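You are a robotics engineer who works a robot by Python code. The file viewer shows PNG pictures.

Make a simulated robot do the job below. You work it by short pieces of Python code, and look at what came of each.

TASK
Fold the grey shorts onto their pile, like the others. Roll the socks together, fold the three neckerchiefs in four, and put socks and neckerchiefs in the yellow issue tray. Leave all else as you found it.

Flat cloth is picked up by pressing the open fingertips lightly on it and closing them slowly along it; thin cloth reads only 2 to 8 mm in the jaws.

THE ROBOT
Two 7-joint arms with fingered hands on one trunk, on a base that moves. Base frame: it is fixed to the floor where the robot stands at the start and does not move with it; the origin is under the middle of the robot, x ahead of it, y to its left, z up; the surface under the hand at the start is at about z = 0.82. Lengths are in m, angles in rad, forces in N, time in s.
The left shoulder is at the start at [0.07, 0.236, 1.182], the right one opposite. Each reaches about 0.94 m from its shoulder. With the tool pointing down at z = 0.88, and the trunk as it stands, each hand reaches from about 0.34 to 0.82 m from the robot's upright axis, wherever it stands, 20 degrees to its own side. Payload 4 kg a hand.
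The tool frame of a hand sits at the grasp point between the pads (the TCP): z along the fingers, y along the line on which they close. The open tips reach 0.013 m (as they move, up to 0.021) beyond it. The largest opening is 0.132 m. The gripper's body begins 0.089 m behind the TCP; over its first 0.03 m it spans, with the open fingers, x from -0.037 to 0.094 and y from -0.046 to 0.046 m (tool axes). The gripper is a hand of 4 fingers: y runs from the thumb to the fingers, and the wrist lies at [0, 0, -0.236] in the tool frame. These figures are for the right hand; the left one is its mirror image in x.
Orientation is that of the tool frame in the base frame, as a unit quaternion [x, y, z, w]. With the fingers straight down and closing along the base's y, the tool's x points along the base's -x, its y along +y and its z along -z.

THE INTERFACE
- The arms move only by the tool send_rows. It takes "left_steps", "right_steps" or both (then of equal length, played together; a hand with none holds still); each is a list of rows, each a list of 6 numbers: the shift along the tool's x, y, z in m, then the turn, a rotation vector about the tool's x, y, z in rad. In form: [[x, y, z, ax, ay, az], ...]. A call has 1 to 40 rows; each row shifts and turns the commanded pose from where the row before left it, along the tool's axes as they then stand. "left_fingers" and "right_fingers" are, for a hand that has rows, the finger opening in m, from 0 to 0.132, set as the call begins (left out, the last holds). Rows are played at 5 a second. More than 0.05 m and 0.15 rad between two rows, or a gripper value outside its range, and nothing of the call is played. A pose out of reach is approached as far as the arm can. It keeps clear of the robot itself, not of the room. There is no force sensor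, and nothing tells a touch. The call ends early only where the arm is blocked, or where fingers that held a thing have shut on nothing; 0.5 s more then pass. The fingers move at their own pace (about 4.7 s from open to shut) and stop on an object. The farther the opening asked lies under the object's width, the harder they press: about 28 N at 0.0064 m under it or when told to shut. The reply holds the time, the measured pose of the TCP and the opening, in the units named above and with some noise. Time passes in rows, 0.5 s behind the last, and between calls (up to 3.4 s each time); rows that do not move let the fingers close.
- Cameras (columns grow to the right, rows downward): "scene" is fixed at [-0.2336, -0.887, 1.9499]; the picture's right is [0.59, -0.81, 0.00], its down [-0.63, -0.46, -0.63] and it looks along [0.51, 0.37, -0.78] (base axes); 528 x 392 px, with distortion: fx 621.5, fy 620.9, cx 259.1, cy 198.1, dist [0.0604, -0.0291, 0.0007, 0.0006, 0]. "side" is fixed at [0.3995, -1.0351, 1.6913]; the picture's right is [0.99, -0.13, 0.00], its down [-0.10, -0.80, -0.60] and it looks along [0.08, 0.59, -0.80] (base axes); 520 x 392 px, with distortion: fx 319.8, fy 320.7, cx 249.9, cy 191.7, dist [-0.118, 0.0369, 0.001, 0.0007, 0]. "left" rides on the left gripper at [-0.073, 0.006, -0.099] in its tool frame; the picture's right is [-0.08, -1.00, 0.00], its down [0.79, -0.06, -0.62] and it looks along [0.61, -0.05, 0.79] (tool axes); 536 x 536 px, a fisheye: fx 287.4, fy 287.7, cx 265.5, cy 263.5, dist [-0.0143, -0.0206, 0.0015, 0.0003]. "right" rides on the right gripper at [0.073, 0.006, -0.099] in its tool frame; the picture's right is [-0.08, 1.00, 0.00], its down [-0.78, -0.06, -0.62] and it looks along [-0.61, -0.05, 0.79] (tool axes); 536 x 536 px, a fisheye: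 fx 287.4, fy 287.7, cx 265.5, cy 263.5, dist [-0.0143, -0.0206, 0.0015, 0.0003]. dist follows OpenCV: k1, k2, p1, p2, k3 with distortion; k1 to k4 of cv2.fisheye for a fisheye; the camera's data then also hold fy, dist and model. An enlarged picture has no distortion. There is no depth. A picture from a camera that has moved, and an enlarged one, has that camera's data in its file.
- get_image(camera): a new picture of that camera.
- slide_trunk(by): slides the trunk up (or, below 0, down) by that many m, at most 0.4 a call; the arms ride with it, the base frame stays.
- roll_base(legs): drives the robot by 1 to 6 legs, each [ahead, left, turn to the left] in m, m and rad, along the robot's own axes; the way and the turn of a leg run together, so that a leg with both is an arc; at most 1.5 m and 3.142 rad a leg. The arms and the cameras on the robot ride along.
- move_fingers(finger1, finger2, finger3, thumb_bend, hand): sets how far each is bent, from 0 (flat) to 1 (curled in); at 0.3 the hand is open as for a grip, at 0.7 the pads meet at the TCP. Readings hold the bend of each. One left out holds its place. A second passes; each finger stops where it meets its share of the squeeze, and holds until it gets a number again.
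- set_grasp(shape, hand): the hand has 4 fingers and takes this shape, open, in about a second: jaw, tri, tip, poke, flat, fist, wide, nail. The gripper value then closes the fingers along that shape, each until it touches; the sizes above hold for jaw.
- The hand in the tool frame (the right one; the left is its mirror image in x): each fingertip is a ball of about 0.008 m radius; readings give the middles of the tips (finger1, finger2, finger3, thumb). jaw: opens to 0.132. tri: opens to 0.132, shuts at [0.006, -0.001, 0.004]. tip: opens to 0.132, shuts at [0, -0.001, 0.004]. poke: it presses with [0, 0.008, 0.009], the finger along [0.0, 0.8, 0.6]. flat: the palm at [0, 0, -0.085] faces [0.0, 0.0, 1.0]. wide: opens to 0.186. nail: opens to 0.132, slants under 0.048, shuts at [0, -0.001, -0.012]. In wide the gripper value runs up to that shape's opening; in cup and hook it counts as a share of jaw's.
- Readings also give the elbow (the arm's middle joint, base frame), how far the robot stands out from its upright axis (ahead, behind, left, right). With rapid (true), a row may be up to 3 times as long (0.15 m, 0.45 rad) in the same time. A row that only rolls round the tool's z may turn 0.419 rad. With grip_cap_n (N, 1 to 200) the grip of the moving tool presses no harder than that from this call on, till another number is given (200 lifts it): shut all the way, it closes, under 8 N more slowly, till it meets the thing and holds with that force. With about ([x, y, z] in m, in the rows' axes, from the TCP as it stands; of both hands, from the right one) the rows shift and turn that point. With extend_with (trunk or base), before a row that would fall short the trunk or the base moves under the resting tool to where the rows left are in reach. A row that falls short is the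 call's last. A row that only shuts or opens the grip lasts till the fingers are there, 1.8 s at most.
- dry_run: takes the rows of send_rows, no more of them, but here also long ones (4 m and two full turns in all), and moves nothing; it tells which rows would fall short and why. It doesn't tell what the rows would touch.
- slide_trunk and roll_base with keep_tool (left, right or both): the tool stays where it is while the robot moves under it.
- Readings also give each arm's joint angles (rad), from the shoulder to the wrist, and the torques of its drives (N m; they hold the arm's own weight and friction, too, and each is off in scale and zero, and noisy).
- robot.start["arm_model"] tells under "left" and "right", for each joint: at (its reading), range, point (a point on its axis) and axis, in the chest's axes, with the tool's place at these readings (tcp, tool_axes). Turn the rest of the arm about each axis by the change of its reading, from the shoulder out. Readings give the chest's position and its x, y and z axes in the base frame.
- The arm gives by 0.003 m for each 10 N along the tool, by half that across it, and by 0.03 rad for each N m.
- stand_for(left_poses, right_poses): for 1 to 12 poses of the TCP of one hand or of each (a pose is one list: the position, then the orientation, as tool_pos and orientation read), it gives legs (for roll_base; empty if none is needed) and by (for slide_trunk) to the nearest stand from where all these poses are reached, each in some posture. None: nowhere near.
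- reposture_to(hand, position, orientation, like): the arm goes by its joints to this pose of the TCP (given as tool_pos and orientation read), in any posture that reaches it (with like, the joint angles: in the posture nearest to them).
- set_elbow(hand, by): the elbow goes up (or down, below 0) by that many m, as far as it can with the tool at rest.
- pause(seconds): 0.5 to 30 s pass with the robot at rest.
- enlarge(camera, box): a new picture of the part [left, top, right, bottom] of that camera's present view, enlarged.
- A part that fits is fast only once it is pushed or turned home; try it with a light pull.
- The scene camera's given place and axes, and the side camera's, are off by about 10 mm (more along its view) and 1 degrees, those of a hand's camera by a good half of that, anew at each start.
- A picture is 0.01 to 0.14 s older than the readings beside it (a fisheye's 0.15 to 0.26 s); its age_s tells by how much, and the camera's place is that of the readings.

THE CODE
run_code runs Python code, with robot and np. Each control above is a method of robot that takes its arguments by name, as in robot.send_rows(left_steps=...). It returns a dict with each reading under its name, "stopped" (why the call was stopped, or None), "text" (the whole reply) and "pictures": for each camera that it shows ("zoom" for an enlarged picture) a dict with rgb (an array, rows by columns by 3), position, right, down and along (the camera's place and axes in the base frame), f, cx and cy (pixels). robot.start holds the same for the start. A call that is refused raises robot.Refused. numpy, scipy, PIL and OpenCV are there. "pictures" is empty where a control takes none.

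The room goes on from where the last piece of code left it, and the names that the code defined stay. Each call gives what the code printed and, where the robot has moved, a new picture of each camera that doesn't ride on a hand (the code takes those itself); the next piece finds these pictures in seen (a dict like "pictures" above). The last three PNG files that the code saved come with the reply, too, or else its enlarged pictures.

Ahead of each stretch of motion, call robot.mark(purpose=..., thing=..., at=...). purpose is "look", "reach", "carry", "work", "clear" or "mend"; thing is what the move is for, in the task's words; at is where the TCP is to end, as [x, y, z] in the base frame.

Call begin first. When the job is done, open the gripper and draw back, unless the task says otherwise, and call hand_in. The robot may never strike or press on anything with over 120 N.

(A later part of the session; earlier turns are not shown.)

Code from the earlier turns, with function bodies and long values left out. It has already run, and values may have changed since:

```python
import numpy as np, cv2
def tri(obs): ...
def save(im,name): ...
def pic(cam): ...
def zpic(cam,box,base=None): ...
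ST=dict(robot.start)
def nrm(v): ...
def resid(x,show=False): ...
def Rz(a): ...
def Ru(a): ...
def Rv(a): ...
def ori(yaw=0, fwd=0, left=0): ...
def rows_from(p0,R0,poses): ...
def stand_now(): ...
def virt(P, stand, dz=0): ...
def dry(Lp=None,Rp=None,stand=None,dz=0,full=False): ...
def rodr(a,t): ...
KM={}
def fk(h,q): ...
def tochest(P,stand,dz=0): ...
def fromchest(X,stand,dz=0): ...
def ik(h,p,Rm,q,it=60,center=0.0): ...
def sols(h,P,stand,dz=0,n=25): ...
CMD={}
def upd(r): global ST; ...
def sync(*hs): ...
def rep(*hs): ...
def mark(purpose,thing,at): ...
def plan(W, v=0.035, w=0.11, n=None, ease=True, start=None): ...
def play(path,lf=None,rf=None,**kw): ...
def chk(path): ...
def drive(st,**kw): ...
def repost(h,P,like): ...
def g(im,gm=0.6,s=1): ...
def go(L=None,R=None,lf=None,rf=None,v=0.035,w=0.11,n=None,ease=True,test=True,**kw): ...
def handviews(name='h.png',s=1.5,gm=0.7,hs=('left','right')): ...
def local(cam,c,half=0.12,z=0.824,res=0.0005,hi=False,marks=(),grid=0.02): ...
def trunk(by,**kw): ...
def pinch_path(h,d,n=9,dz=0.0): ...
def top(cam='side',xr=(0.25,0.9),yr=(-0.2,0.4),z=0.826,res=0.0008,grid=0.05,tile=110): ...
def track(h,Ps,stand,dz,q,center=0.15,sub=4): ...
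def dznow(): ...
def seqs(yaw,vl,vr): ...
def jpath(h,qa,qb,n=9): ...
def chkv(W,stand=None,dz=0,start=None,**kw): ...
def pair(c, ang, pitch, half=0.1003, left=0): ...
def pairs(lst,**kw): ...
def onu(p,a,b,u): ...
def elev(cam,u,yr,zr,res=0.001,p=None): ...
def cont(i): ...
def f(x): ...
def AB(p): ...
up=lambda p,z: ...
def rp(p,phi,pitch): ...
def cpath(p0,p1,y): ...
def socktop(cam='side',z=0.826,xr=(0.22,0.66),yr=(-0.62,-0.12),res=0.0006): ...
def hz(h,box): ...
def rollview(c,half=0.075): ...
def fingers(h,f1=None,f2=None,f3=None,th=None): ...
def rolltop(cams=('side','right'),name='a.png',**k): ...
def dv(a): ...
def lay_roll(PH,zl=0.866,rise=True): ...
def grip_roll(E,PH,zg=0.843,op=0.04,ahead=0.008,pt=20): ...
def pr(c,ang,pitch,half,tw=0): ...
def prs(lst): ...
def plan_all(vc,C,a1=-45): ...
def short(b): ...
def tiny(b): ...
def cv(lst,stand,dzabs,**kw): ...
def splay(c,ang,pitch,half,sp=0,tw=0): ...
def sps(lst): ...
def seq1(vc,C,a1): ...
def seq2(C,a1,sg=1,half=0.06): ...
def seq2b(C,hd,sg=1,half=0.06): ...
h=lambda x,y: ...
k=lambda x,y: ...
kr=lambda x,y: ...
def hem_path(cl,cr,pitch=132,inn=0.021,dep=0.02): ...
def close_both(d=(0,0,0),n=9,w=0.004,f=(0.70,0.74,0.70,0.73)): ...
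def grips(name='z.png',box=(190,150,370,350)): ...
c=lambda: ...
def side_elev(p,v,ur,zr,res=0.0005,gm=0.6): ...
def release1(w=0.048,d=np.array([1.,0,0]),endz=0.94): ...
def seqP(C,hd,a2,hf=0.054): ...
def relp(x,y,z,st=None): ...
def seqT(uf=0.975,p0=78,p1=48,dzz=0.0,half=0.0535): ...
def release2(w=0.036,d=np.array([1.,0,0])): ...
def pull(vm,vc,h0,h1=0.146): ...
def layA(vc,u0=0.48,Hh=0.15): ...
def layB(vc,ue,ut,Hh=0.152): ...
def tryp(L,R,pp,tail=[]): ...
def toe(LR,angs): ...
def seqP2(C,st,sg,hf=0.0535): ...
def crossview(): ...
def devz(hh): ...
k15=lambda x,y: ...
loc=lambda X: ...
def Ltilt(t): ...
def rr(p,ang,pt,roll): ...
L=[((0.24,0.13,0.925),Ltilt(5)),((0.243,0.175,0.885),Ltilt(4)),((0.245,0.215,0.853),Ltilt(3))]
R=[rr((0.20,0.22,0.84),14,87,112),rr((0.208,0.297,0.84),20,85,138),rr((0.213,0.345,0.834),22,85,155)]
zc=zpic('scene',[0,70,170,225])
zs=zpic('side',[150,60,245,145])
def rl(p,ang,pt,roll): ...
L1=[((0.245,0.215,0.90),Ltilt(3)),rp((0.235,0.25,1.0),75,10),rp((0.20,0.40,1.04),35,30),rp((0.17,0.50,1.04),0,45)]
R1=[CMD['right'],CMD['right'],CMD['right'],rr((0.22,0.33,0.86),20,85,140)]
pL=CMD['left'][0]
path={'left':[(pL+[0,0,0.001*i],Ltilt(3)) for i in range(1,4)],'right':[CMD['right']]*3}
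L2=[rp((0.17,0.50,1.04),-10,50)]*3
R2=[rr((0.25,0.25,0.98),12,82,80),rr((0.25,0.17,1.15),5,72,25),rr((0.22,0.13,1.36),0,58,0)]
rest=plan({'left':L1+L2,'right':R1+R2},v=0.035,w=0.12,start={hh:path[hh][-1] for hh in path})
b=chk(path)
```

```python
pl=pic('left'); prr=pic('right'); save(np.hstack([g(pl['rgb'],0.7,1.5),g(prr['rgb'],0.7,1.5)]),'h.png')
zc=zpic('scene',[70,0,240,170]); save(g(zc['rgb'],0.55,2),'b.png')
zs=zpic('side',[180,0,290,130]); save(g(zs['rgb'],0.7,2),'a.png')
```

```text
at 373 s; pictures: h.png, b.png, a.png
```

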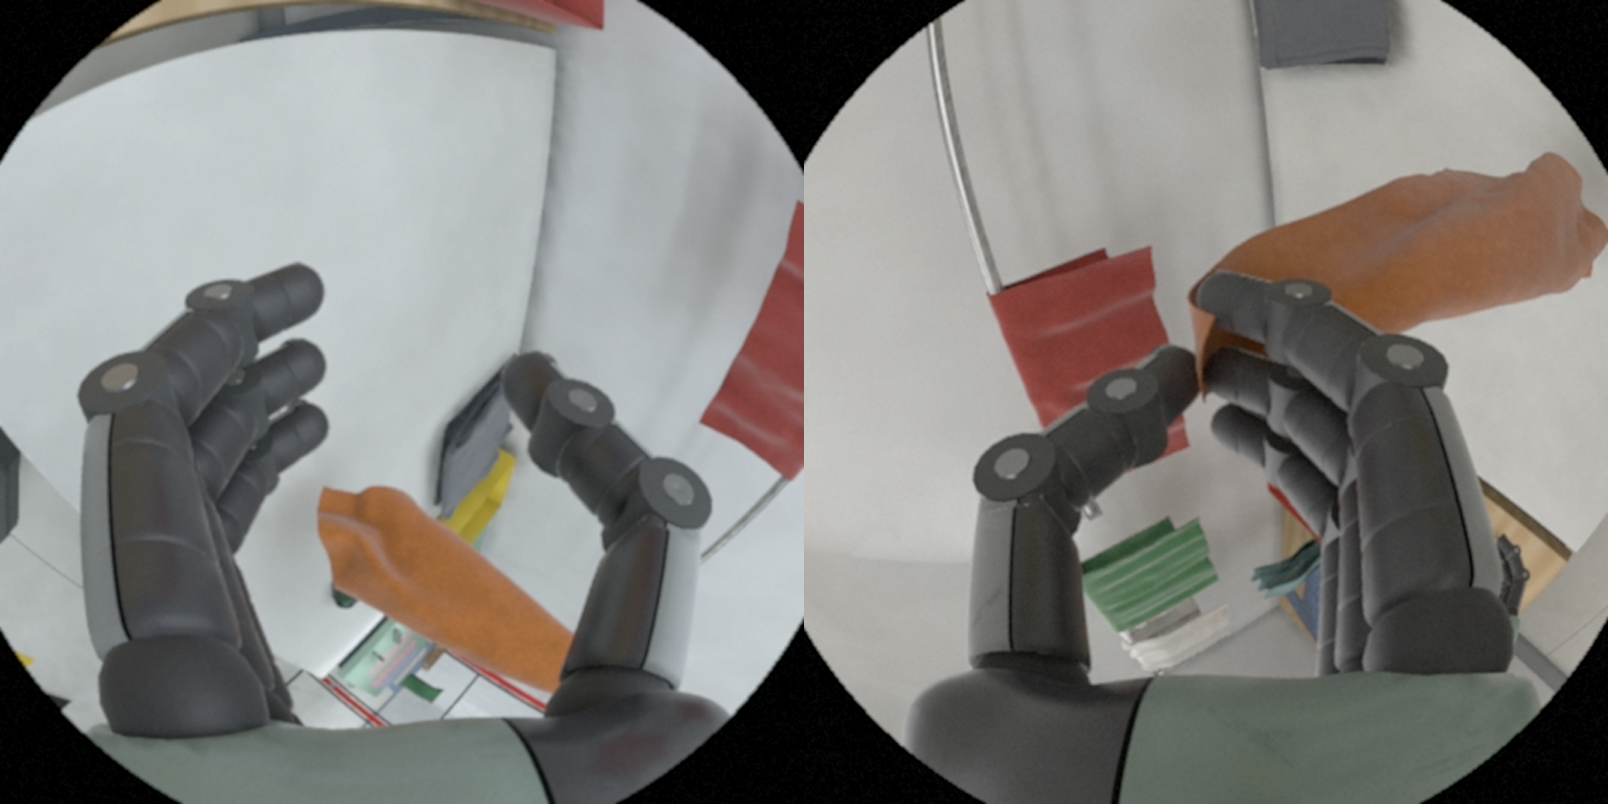

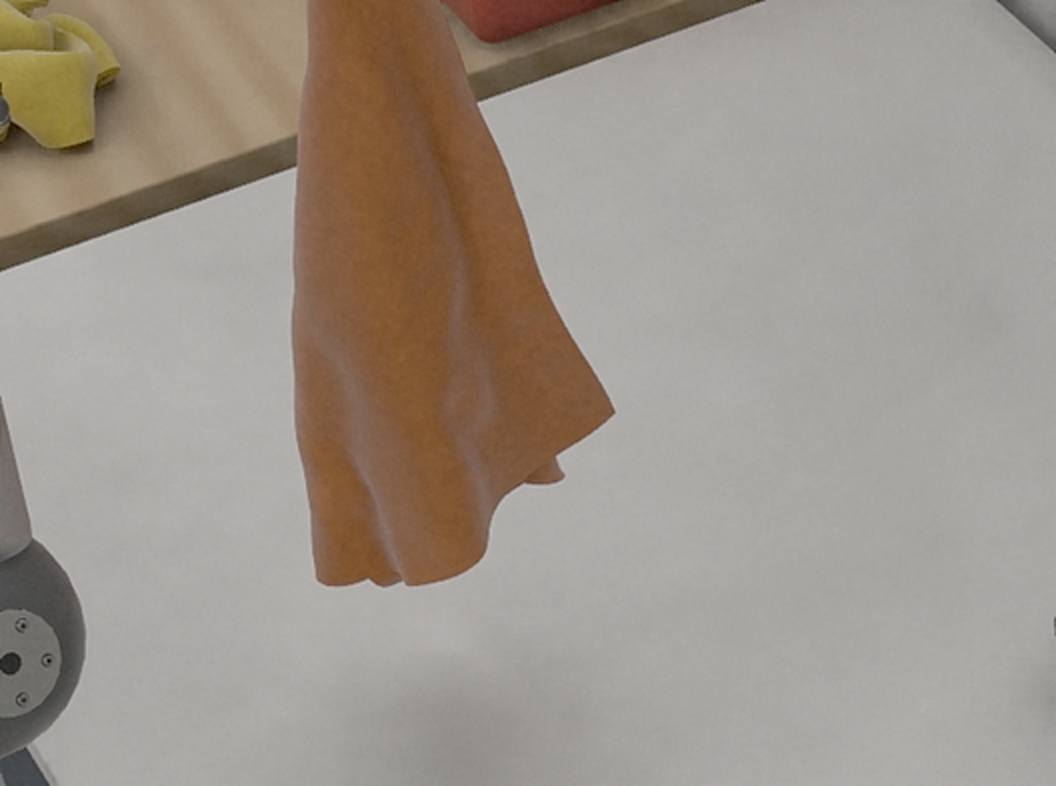

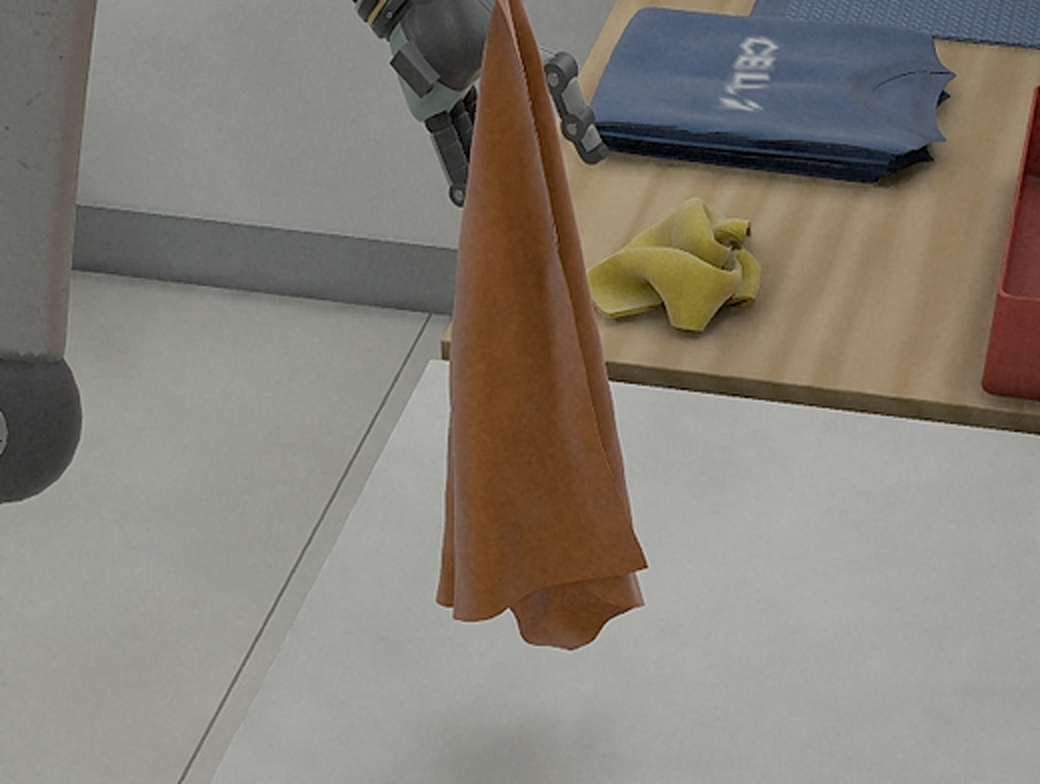

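```python
sync()
z1=hz('left',[190,305,400,480]); z2=hz('right',[330,70,536,250])
save(np.hstack([g(z1['rgb'],0.6,1.5),g(z2['rgb'],0.6,1.5)]),'z.png')
print('D',tri([(zc,*h(615,411)),(zs,*h(648,568))]),'low2',tri([(zc,*h(564,476)),(zs,*h(644,603))]),'near',tri([(zc,*h(408,584)),(zs,*h(456,618))]),tri([(zc,*h(318,580)),(zs,*h(438,603))]))
zs2=zpic('side',[210,68,275,117]); save(g(zs2['rgb'],0.55,2),'a.png')
zc2=zpic('scene',[105,60,193,130]); save(g(zc2['rgb'],0.5,2),'b.png')
```

```text
D (array([0.541, 0.109, 0.994]), [0.0008779021577690864, 0.0008779021577687803]) low2 (array([0.528, 0.154, 0.928]), [0.004854196555625044, 0.00485419655562476]) near (array([0.417, 0.098, 0.946]), [0.0019084638609891136, 0.0019084638609890808]) (array([0.388, 0.15 , 0.918]), [0.004209594840760074, 0.004209594840759922])
at 376 s; pictures: z.png, a.png, b.png
```

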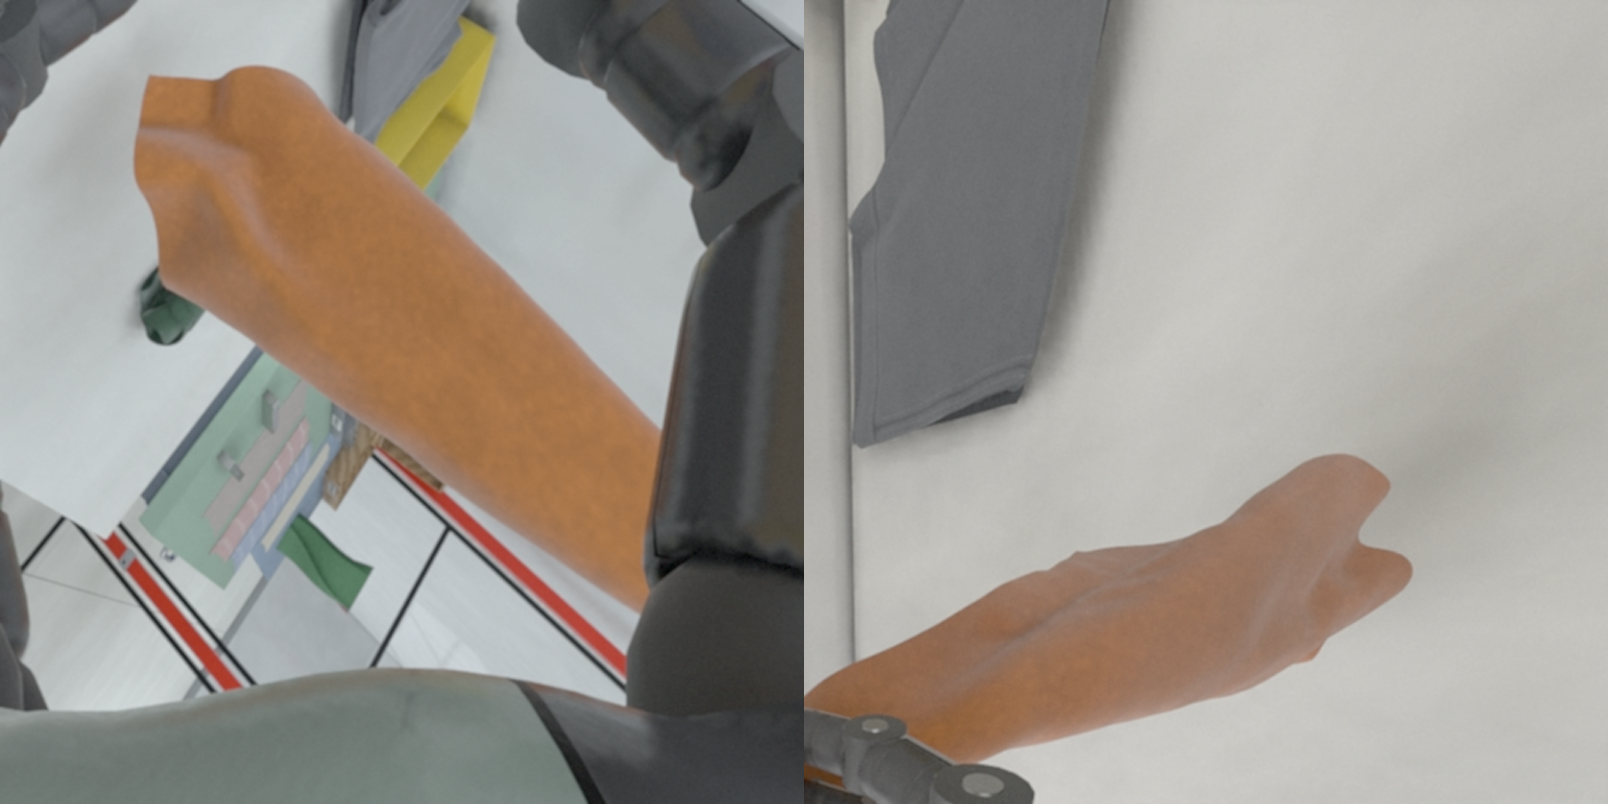

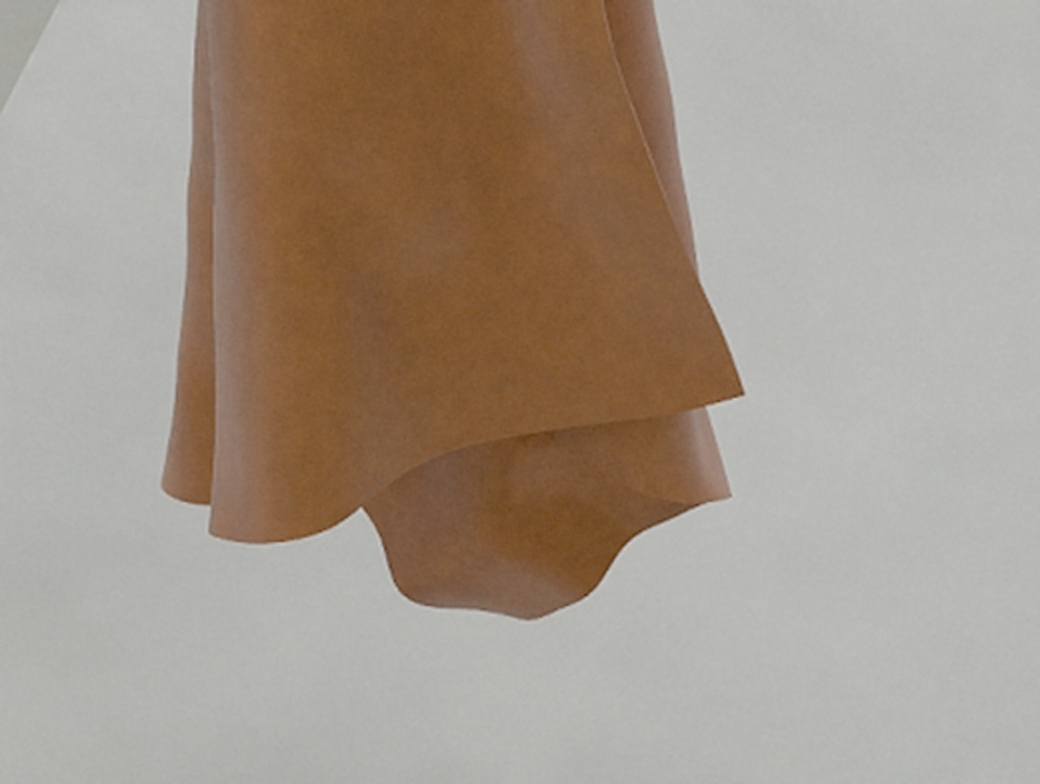

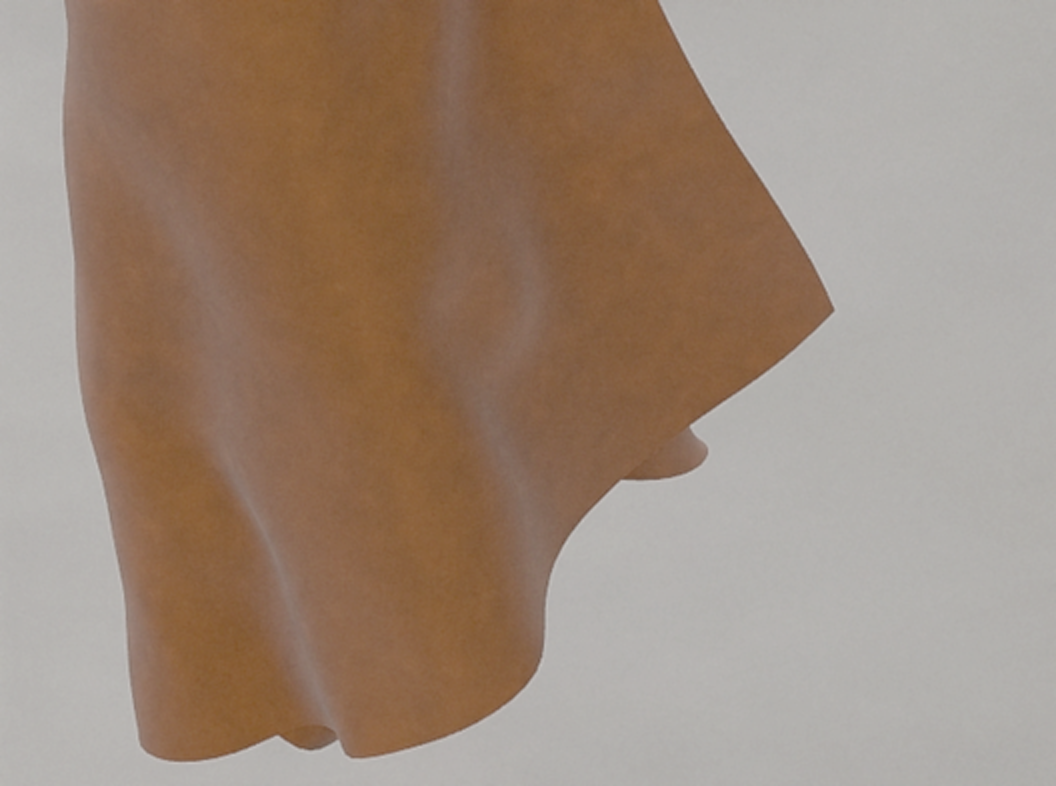

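```python
def rz(p,pitch,roll,ang=0): return (np.asarray(p,float),Rz(ang)@ori(90,pitch)@Rz(roll))
st=tuple(stand_now())
def manifold(hh,P,q0,st=st,dz=None,n=60):
    dz=dznow() if dz is None else dz
    p,Rm=tochest(P,st,dz); q,e,J=ik(hh,p,Rm,q0); out=[]
    lim=KM[hh]['lim']
    for sg in (1,-1):
        qq=q.copy(); prev=None; tr=[]
        for i in range(n):
            x,Rx,Pp,A=fk(hh,qq); Jm=np.vstack([np.cross(A,x-Pp).T,0.3*A.T]); nv=np.linalg.svd(Jm)[2][-1]
            if prev is None: nv=nv*sg*np.sign(nv[2])
            elif nv@prev<0: nv=-nv
            prev=nv; q2=qq+0.12*nv
            if ((q2<lim[:,0])|(q2>lim[:,1])).any(): tr.append(('lim',np.where((q2<lim[:,0])|(q2>lim[:,1]))[0]+1,qq.round(2),fromchest(Pp[3],st,dz).round(2))); break
            qq,e2,_=ik(hh,p,Rm,q2,it=10)
        out.append(tr)
    return e,out
q0=np.array(ST['right_joint angles'])
for P in (rz((0.446,0.128,1.339),60,0),rz((0.46,0.05,1.33),70,90),rz((0.46,0.0,1.33),70,150),rz((0.46,0.0,1.2),60,150)):
    print(manifold('right',P,q0))
print('---')
for endv in (0.10,0.0,-0.05):
  for pt in (62,75):
    R=[rz((0.45,(0.128+endv)/2,1.335),pt,90),rz((0.46,endv,1.33),pt,178)]
    R2=[rz((0.45,-0.05,1.22),55,175),rz((0.42,-0.07,1.17),42,172),rz((0.60,-0.07,0.98),40,172),rz((0.42,-0.07,0.855),40,170)]
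    print(endv,pt,tiny(chkv({'right':R})),tiny(chkv({'right':R+R2})))
```

```text
(np.float64(0.0005104756188042753), [[('lim', array([6]), array([ 1.29, -0.13, -0.46,  1.73, -0.  , -2.01, -2.66]), array([ 0.2 , -0.03,  1.14]))], [('lim', array([6]), array([ 1.3 , -0.12, -0.47,  1.73,  0.01, -2.01, -2.67]), array([ 0.2 , -0.03,  1.14]))]])
(np.float64(4.5310673486359365e-05), [[('lim', array([2]), array([ 1.16, -0.4 ,  0.14,  1.85, -1.22, -1.98, -0.56]), array([0.17, 0.04, 1.1 ]))], [('lim', array([6]), array([ 1.51,  0.33, -1.05,  1.83,  1.3 , -2.01, -1.82]), array([ 0.2 , -0.18,  1.2 ]))]])
(np.float64(2.2418556117830046e-06), [[('lim', array([2]), array([ 1.16, -0.4 ,  0.28,  1.9 , -1.18, -1.97,  0.31]), array([0.17, 0.04, 1.1 ]))], [('lim', array([6]), array([ 1.41,  0.39, -0.89,  1.89,  1.25, -1.99, -0.86]), array([ 0.19, -0.2 ,  1.17]))]])
(np.float64(5.992554747754391e-06), [[('lim', array([2]), array([ 0.88, -0.36,  0.21,  1.99, -1.08, -1.93,  0.26]), array([0.13, 0.03, 1.02]))], [('lim', array([6]), array([ 1.24,  0.46, -1.  ,  1.96,  1.34, -2.  , -0.82]), array([ 0.17, -0.22,  1.11]))]])
---
0.1 62 ['OK'] [('right', '18, 19', 'joint 6 at its end', '0.047 m and 0.157 rad')]
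0.1 75 ['OK'] [('right', '18, 19', 'joint 6 at its end', '0.044 m and 0.157 rad')]
0.0 62 ['OK'] [('right', '17, 18', 'joint 6 at its end', '0.048 m and 0.157 rad')]
0.0 75 ['OK'] [('right', '17, 18', 'joint 6 at its end', '0.041 m and 0.14 rad')]
-0.05 62 ['OK'] [('right', '17, 18', 'joint 6 at its end', '0.047 m and 0.157 rad')]
-0.05 75 ['OK'] [('right', '17, 18', 'joint 6 at its end', '0.045 m and 0.157 rad')]
at 376 s; pictures: scene, side
```

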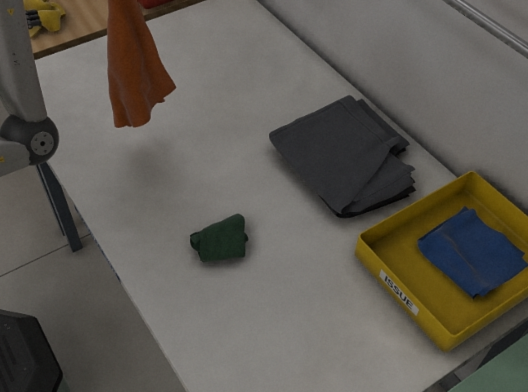

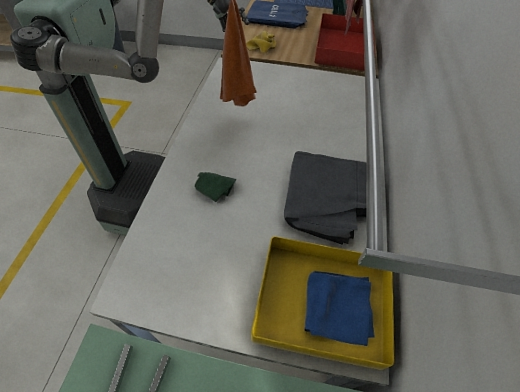

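```python
for P,nm in ((rz((0.52,0.05,1.33),85,90),'a'),(rz((0.56,0.05,1.33),95,90),'b'),(rz((0.56,0.05,1.33),80,90),'c'),(rz((0.60,0.05,1.33),75,90),'d'),(rz((0.52,0.10,1.33),100,90),'e')):
    print(nm,manifold('right',P,q0)[1])
for P in (rz((0.52,0.05,1.33),75,170),rz((0.46,0.0,1.33),60,170),rz((0.45,-0.05,1.2),42,170)):
    print([(o[0].round(2),round(o[1],2),o[2].round(2)) for o in sols('right',P,st,dznow(),n=20)])
```

```text
a [[('lim', array([3]), array([ 2.74,  0.11, -2.55,  1.85, -0.63, -0.53,  1.63]), array([ 0.02, -0.11,  1.51]))], [('lim', array([2]), array([ 1.03, -0.4 , -0.26,  1.77,  1.22, -1.07, -2.68]), array([0.15, 0.05, 1.06]))]]
b [[('lim', array([2]), array([ 0.88, -0.36, -0.19,  1.74,  0.64, -0.87, -2.21]), array([0.13, 0.04, 1.02]))], [('lim', array([3]), array([ 2.57,  0.14, -2.53,  1.74, -0.6 , -0.8 ,  1.52]), array([ 0.07, -0.12,  1.48]))]]
c [[('lim', array([3]), array([ 2.66,  0.12, -2.54,  1.67, -0.58, -0.38,  1.51]), array([ 0.04, -0.11,  1.5 ]))], [('lim', array([2]), array([ 1.13, -0.38, -0.19,  1.58,  1.16, -1.11, -2.58]), array([0.16, 0.05, 1.09]))]]
d [[('lim', array([2]), array([ 1.25, -0.38, -0.11,  1.36,  1.06, -1.12, -2.49]), array([0.18, 0.05, 1.13]))], [('lim', array([3]), array([ 2.58,  0.09, -2.54,  1.45, -0.56, -0.2 ,  1.41]), array([ 0.07, -0.1 ,  1.48]))]]
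e [[('lim', array([2]), array([ 0.81, -0.35, -0.4 ,  1.81,  0.78, -0.78, -2.2 ]), array([0.11, 0.04, 1.  ]))], [('lim', array([3]), array([ 2.64, -0.11, -2.55,  1.81, -0.84, -0.84,  1.94]), array([ 0.05, -0.03,  1.49]))]]
[(array([ 1.14,  0.09, -0.45,  1.79,  0.07, -1.6 ,  0.21]), np.float64(0.4), array([ 0.19, -0.1 ,  1.08])), (array([ 1.13,  0.05, -0.34,  1.78, -0.34, -1.61,  0.51]), np.float64(0.4), array([ 0.19, -0.09,  1.08])), (array([ 1.17,  0.11, -0.55,  1.78,  0.47, -1.61, -0.07]), np.float64(0.4), array([ 0.19, -0.11,  1.09])), (array([ 1.97,  0.48, -1.33,  1.65, -1.36, -0.79,  2.38]), np.float64(0.1), array([ 0.15, -0.22,  1.34]))]
[(array([ 2.32,  0.58, -1.6 ,  1.72, -1.41, -0.27,  2.52]), np.float64(0.05), array([ 0.09, -0.25,  1.41])), (array([ 1.21,  0.06, -0.32,  1.85,  0.25, -2.01, -0.09]), np.float64(0.0), array([ 0.2 , -0.1 ,  1.11])), (array([-0.75,  2.57,  1.44,  1.73, -1.35, -0.23,  2.54]), np.float64(0.0), array([ 0.08, -0.25,  1.42]))]
[(array([ 2.2 ,  0.69, -1.68,  1.75, -1.41, -0.11,  2.46]), np.float64(0.06), array([ 0.1 , -0.28,  1.37])), (array([-0.59,  2.56,  0.94,  1.81, -1.04,  0.09,  2.59]), np.float64(0.01), array([ 0.05, -0.26,  1.44]))]
at 376 s; pictures: none, as the robot has not moved
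```

```python
mark('mend','orange neckerchief',(0.58,0.06,1.335))
R=[rz((0.51,0.095,1.337),70,85),rz((0.58,0.06,1.335),76,170)]
L=[rp((0.39,0.44,1.03),-12,58),rl((0.38,0.34,1.01),-15,72,-35)]
print(tiny(chkv({'left':L,'right':R})))
go(L,R,0.04,None,v=0.025,w=0.135); rep()
r=upd(robot.set_elbow(hand='right',by=0.27)); print(r['text'][:300]); rep()
```

```text
['OK']
left p [0.38 0.34 1.01] dev [-0.1 -0.2  0.2] rot [ 0. -0. -0.] w 0.0405 q [ 1.64  1.3  -2.16  2.31  0.31 -0.54 -1.18] elb [-0.02  0.71  1.2 ]
right p [0.581 0.06  1.334] dev [ 0.8 -0.3 -1. ] rot [ 0.003  0.003 -0.005] w 0.0139 q [ 1.21 -0.17 -0.41  1.48  0.98 -1.33 -0.74] elb [ 0.19 -0.02  1.11]
time_s: 383.9
left_tool_pos: [0.4737, 0.1876, 1.0102]
left_orientation: [0.512, -0.604, 0.609, -0.043]
left_grip_width: 0.0405
left_shape: jaw
left_bend: [0.58, 0.58, 0.58, 0.58]
left_fingertips: [[-0.0234, 0.0279, 0.0046], [0.0003, 0.0278, 0.0052], [0.0225, 0.0276, 0.005], [0.0005, -0.0294, 0.0035]
left p [0.38 0.34 1.01] dev [-0.2 -0.4  0.2] rot [0.002 0.    0.001] w 0.0405 q [ 1.64  1.3  -2.16  2.31  0.31 -0.54 -1.18] elb [-0.02  0.71  1.2 ]
right p [0.581 0.06  1.335] dev [ 0.5 -0.2 -0.2] rot [-0.002  0.001 -0.001] w 0.0139 q [ 1.42  0.21 -0.55  1.47 -1.04 -1.31  1.39] elb [ 0.2  -0.14  1.18]
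at 384 s; pictures: scene, side
```

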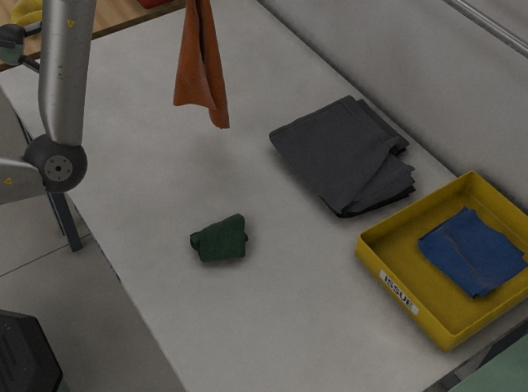

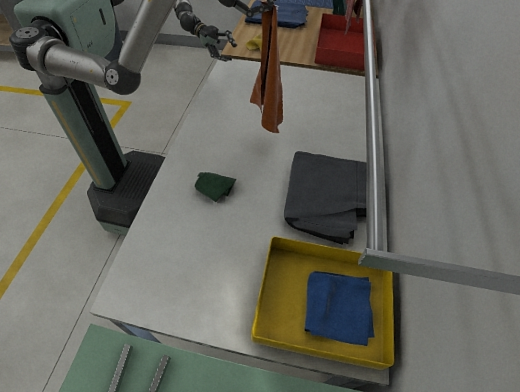

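```python
pl=pic('left'); prr=pic('right'); save(np.hstack([g(pl['rgb'],0.7,1.5),g(prr['rgb'],0.7,1.5)]),'h.png')
zc=zpic('scene',[130,0,300,170]); save(g(zc['rgb'],0.55,2),'b.png')
zs=zpic('side',[215,0,335,140]); save(g(zs['rgb'],0.7,2),'a.png')
```

```text
at 389 s; pictures: h.png, b.png, a.png
```

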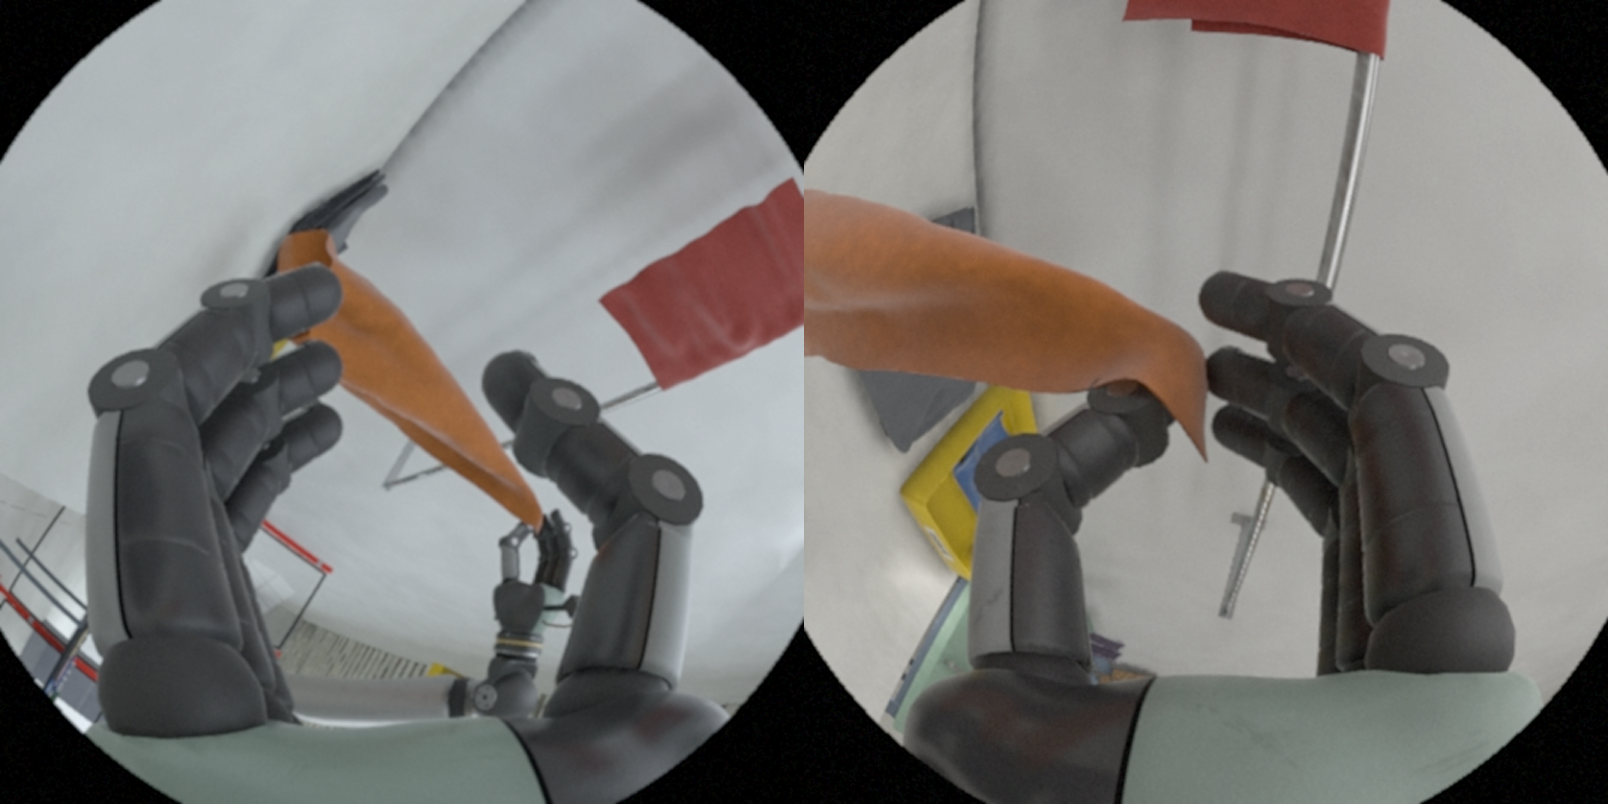

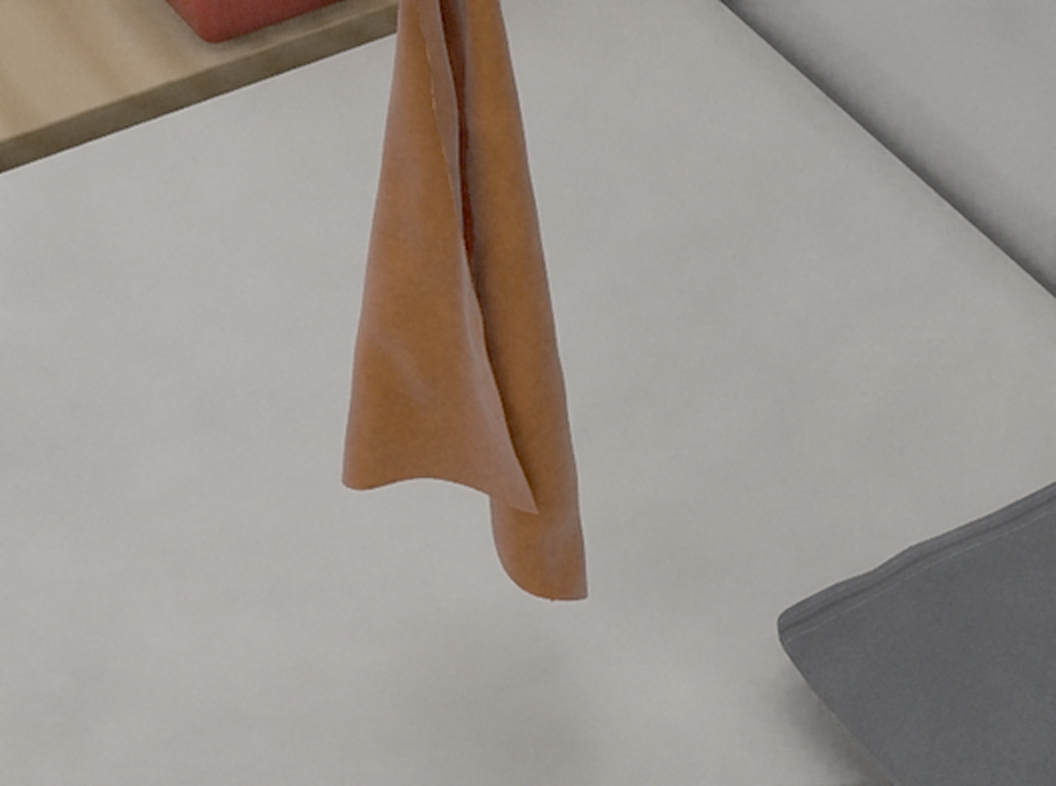

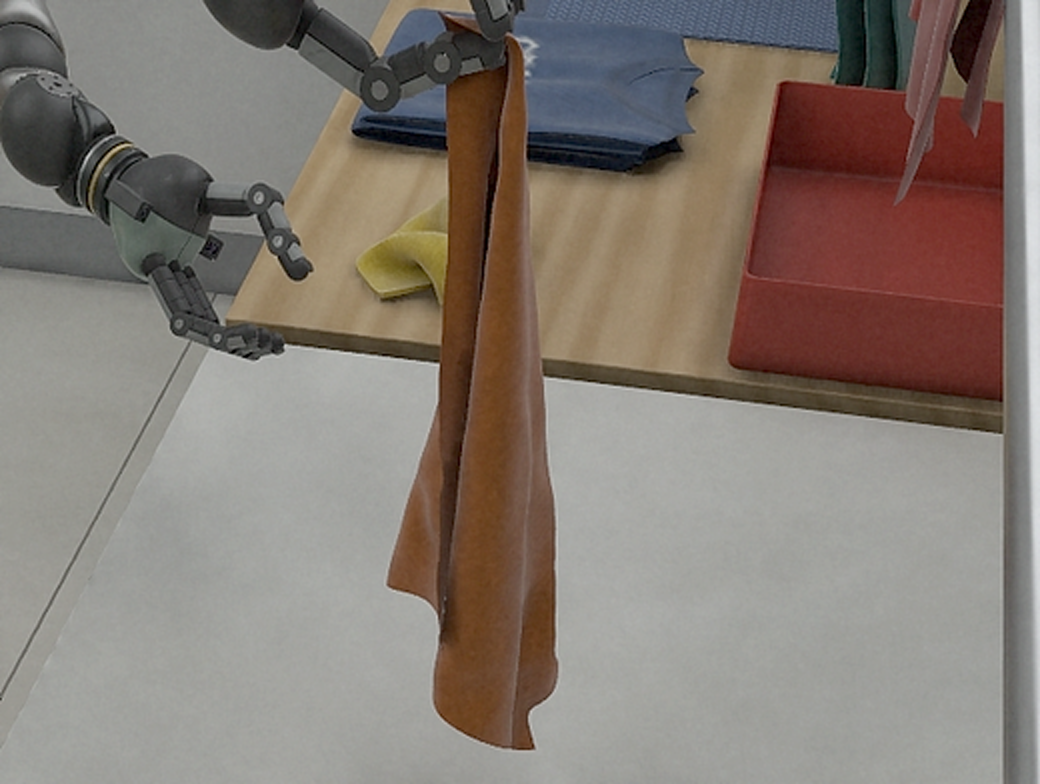

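```python
print([l for l in r['text'].split('\n') if 'elbow' in l or 'stop' in l])
print('D',tri([(zc,*h(538,513)),(zs,*h(443,638))]),'lobe',tri([(zc,*h(344,484)),(zs,*h(388,585))]),'C',tri([(zc,*h(586,598)),(zs,*h(534,748))]),tri([(zc,*h(553,601)),(zs,*h(534,748))]))
q0=np.array(ST['right_joint angles']); P=CMD['right']; p_,R_=tochest(P,tuple(stand_now()),dznow()); qq=q0.copy(); prev=None
for i in range(22):
    x,Rx,Pp,A=fk('right',qq); nv=np.linalg.svd(np.vstack([np.cross(A,x-Pp).T,0.3*A.T]))[2][-1]
    if prev is None: nv=nv*-np.sign(nv[4])
    elif nv@prev<0: nv=-nv
    prev=nv; 
    if i%2==0: print(qq.round(2),fromchest(Pp[3],tuple(stand_now()),dznow()).round(2))
    qq,e2,_=ik('right',p_,R_,qq+0.15*nv,it=10)
for pt in (60,45,30):
    print(pt,tiny(chkv({'right':[rz((0.58,0.06,1.335),pt,170)]})))
```

```text
['left_elbow: [0.225, 0.6751, 1.1972]', 'right_elbow: [0.14, -0.2059, 1.1799]']
D (array([ 0.582, -0.014,  1.006]), [0.0031494537755795203, 0.0031494537755795337]) lobe (array([0.527, 0.081, 0.971]), [0.0017476196930066217, 0.0017476196930068318]) C (array([0.639, 0.043, 0.873]), [0.004294323786217475, 0.004294323786217287]) (array([0.636, 0.073, 0.846]), [0.0035736847187095243, 0.0035736847187095096])
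[ 1.42  0.21 -0.55  1.47 -1.04 -1.31  1.39] [ 0.2  -0.14  1.18]
[ 1.51  0.27 -0.68  1.43 -1.13 -1.21  1.59] [ 0.2  -0.16  1.21]
[ 1.62  0.32 -0.85  1.42 -1.18 -1.1   1.77] [ 0.2  -0.18  1.24]
[ 1.73  0.37 -1.04  1.42 -1.18 -0.98  1.92] [ 0.19 -0.19  1.27]
[ 1.86  0.4  -1.24  1.42 -1.15 -0.86  2.05] [ 0.18 -0.2   1.31]
[ 1.99  0.42 -1.44  1.43 -1.1  -0.75  2.18] [ 0.16 -0.2   1.34]
[ 2.12  0.41 -1.65  1.45 -1.04 -0.64  2.29] [ 0.14 -0.2   1.37]
[ 2.25  0.37 -1.86  1.47 -0.96 -0.54  2.41] [ 0.13 -0.19  1.41]
[ 2.37  0.32 -2.06  1.48 -0.88 -0.44  2.53] [ 0.11 -0.17  1.44]
[ 2.48  0.24 -2.25  1.5  -0.77 -0.35  2.65] [ 0.09 -0.15  1.46]
[ 2.58  0.14 -2.43  1.52 -0.65 -0.27  2.78] [ 0.07 -0.12  1.48]
60 ['OK']
45 ['OK']
30 ['OK']
at 394 s; pictures: scene, side
```

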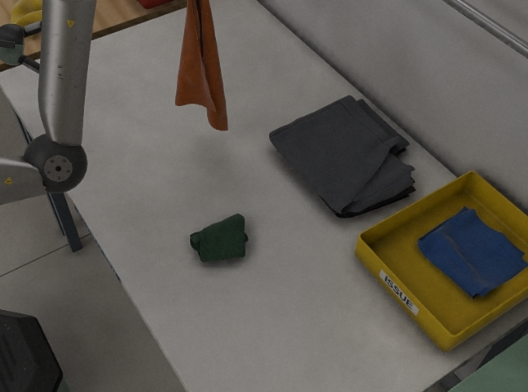

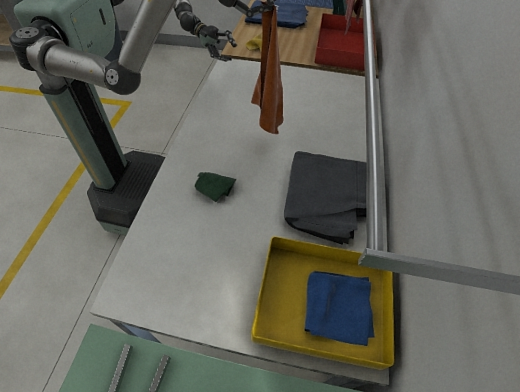

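```python
R=[rz((0.56,0.07,1.335),32,176,-12)]
R2=[rz((0.48,-0.03,1.22),38,172),rz((0.42,-0.05,1.17),40,170),rz((0.60,-0.05,0.98),40,170),rz((0.42,-0.05,0.855),40,168)]
print(tiny(chkv({'right':R})),tiny(chkv({'right':R+R2})))
go(None,R,v=0.025,w=0.09); rep()
```

```text
['OK'] [('right', '11, 12, 13, 14, 15, 16, 22', 'joint 5, 6 at its end', '0.04 m and 0.052 rad')]
left p [0.381 0.34  1.01 ] dev [0.6 0.3 0. ] rot [0.002 0.    0.001] w 0.0405 q [ 1.62  1.31 -2.14  2.31  0.3  -0.54 -1.18] elb [-0.02  0.71  1.19]
right p [0.562 0.07  1.335] dev [2.  0.2 0.5] rot [-0.     0.    -0.004] w 0.014 q [ 1.92 -0.2   0.    0.35 -0.72 -1.8   1.01] elb [ 0.17 -0.02  1.35]
at 402 s; pictures: scene, side
```

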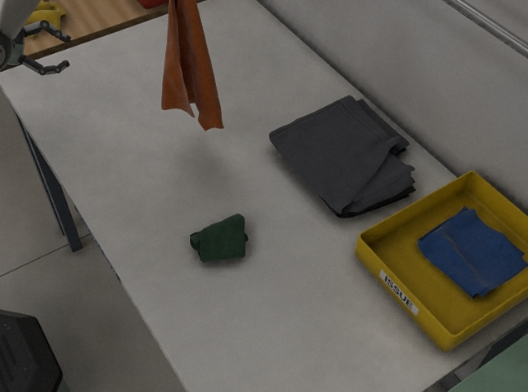

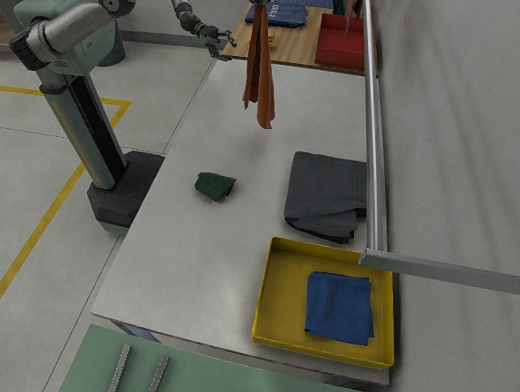

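```python
pl=pic('left'); prr=pic('right'); save(np.hstack([g(pl['rgb'],0.7,1.5),g(prr['rgb'],0.7,1.5)]),'h.png')
zc=zpic('scene',[115,0,285,170]); save(g(zc['rgb'],0.55,2),'b.png')
zs=zpic('side',[205,0,325,140]); save(g(zs['rgb'],0.7,2),'a.png')
```

```text
at 407 s; pictures: h.png, b.png, a.png
```

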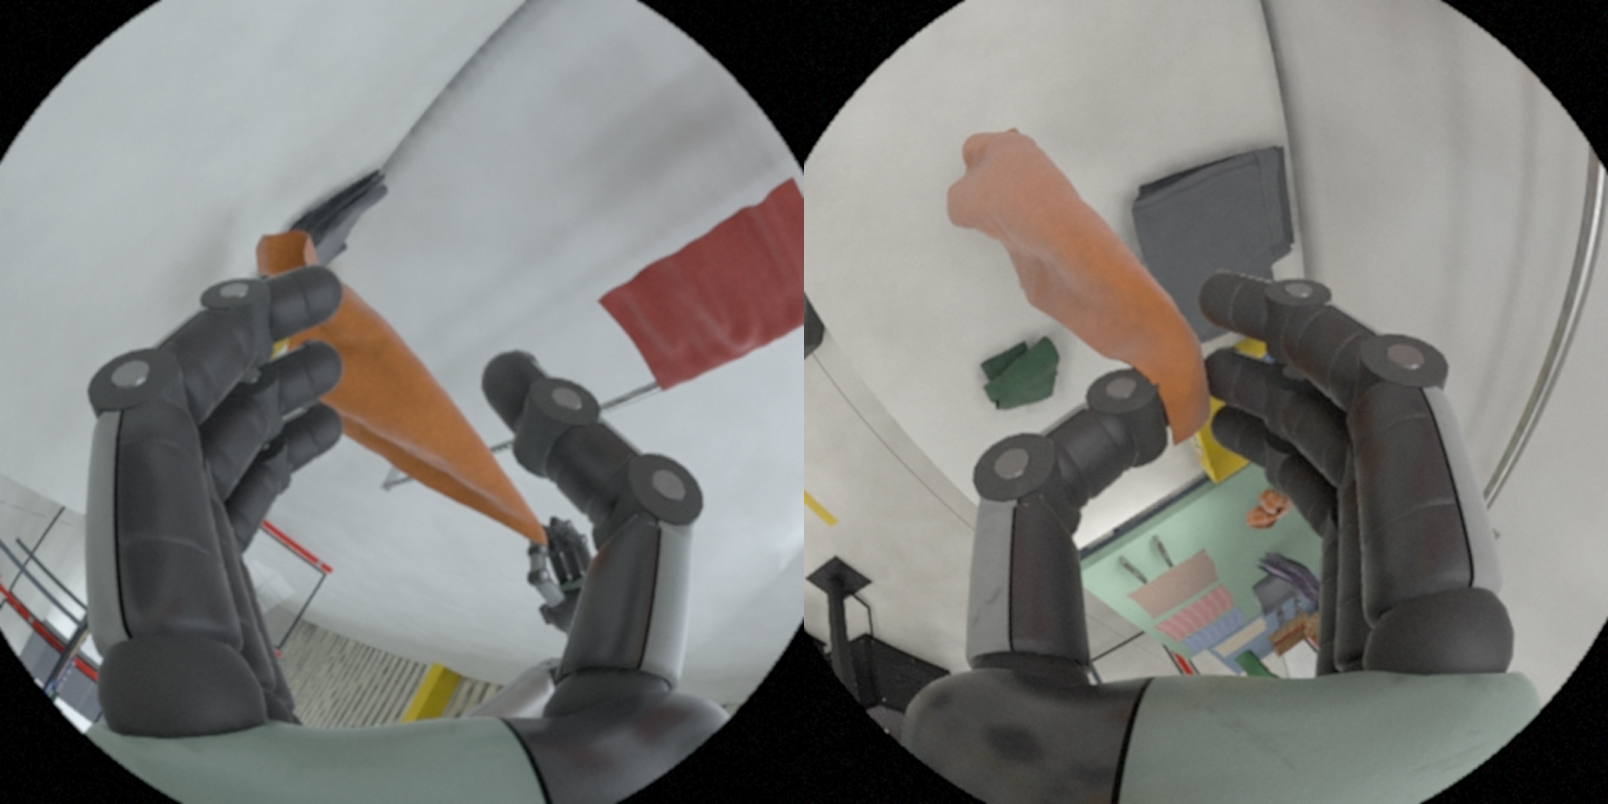

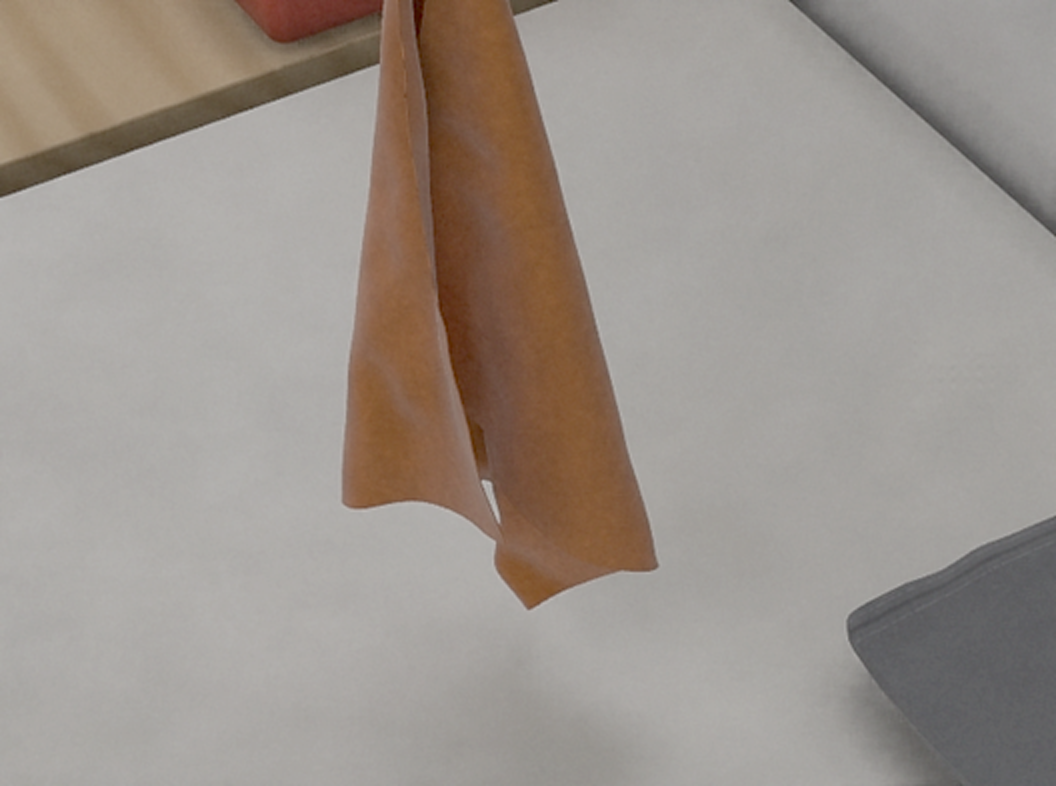

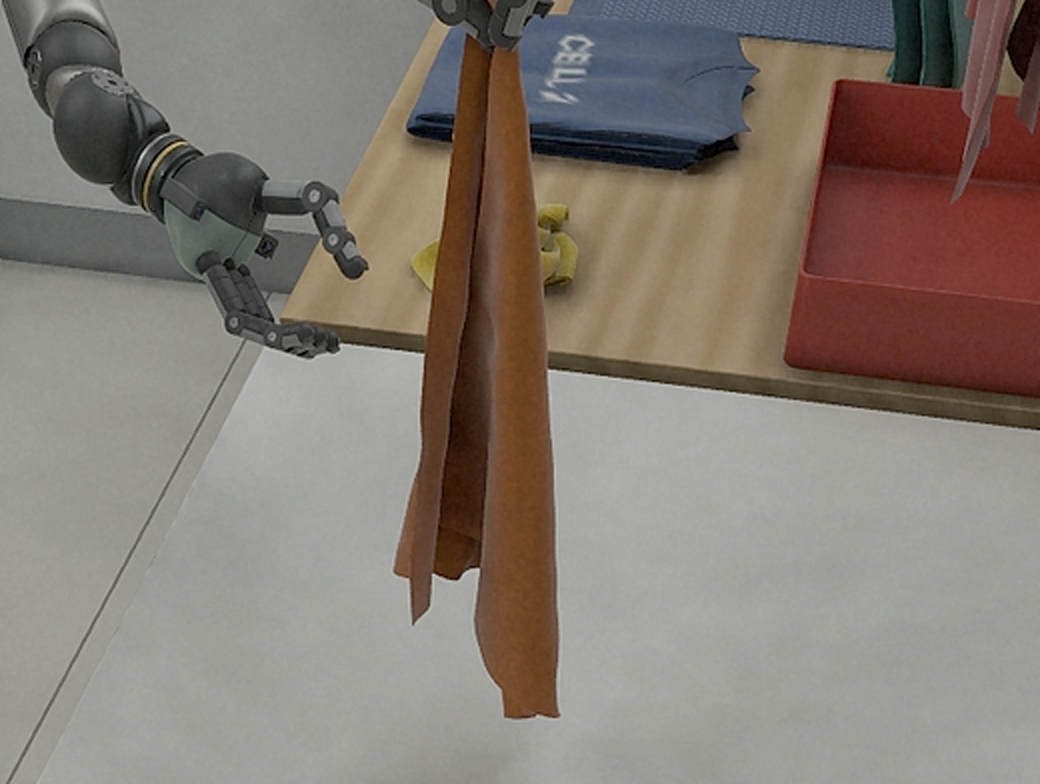

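```python
print('D',tri([(zc,*h(503,543)),(zs,*h(413,625))]))
L=[rl((0.39,0.24,1.02),-15,78,-62),rl((0.405,0.15,1.025),-12,80,-88)]
for rr_,an in ((262,-12),(245,-28)):
    R=[rz((0.56,0.075,1.335),32,(176+rr_)/2,(an-12)/2),rz((0.56,0.08,1.335),32,rr_,an)]
    b=tiny(chkv({'left':L+[rl((0.48,0.10,1.025),-12,80,-88)],'right':R+[R[-1]]})); print(rr_,an,b)
    if b==['OK']: break
assert b==['OK']
mark('mend','orange neckerchief',L[-1][0])
go(L,R,v=0.025,w=0.11); rep()
```

```text
D (array([ 0.528, -0.01 ,  1.007]), [0.000102051628009775, 0.00010205162800968629])
262 -12 ['OK']
left p [0.406 0.15  1.025] dev [0.8 0.2 0.4] rot [0.007 0.002 0.   ] w 0.0405 q [ 1.2   0.6  -1.92  2.09  1.1  -0.85 -0.93] elb [0.14 0.55 1.09]
right p [0.559 0.079 1.335] dev [-0.6 -1.3 -0.3] rot [0.001 0.004 0.001] w 0.014 q [ 1.76 -0.23 -0.17  0.65 -0.09 -1.9   1.96] elb [ 0.18 -0.    1.3 ]
at 413 s; pictures: scene, side
```

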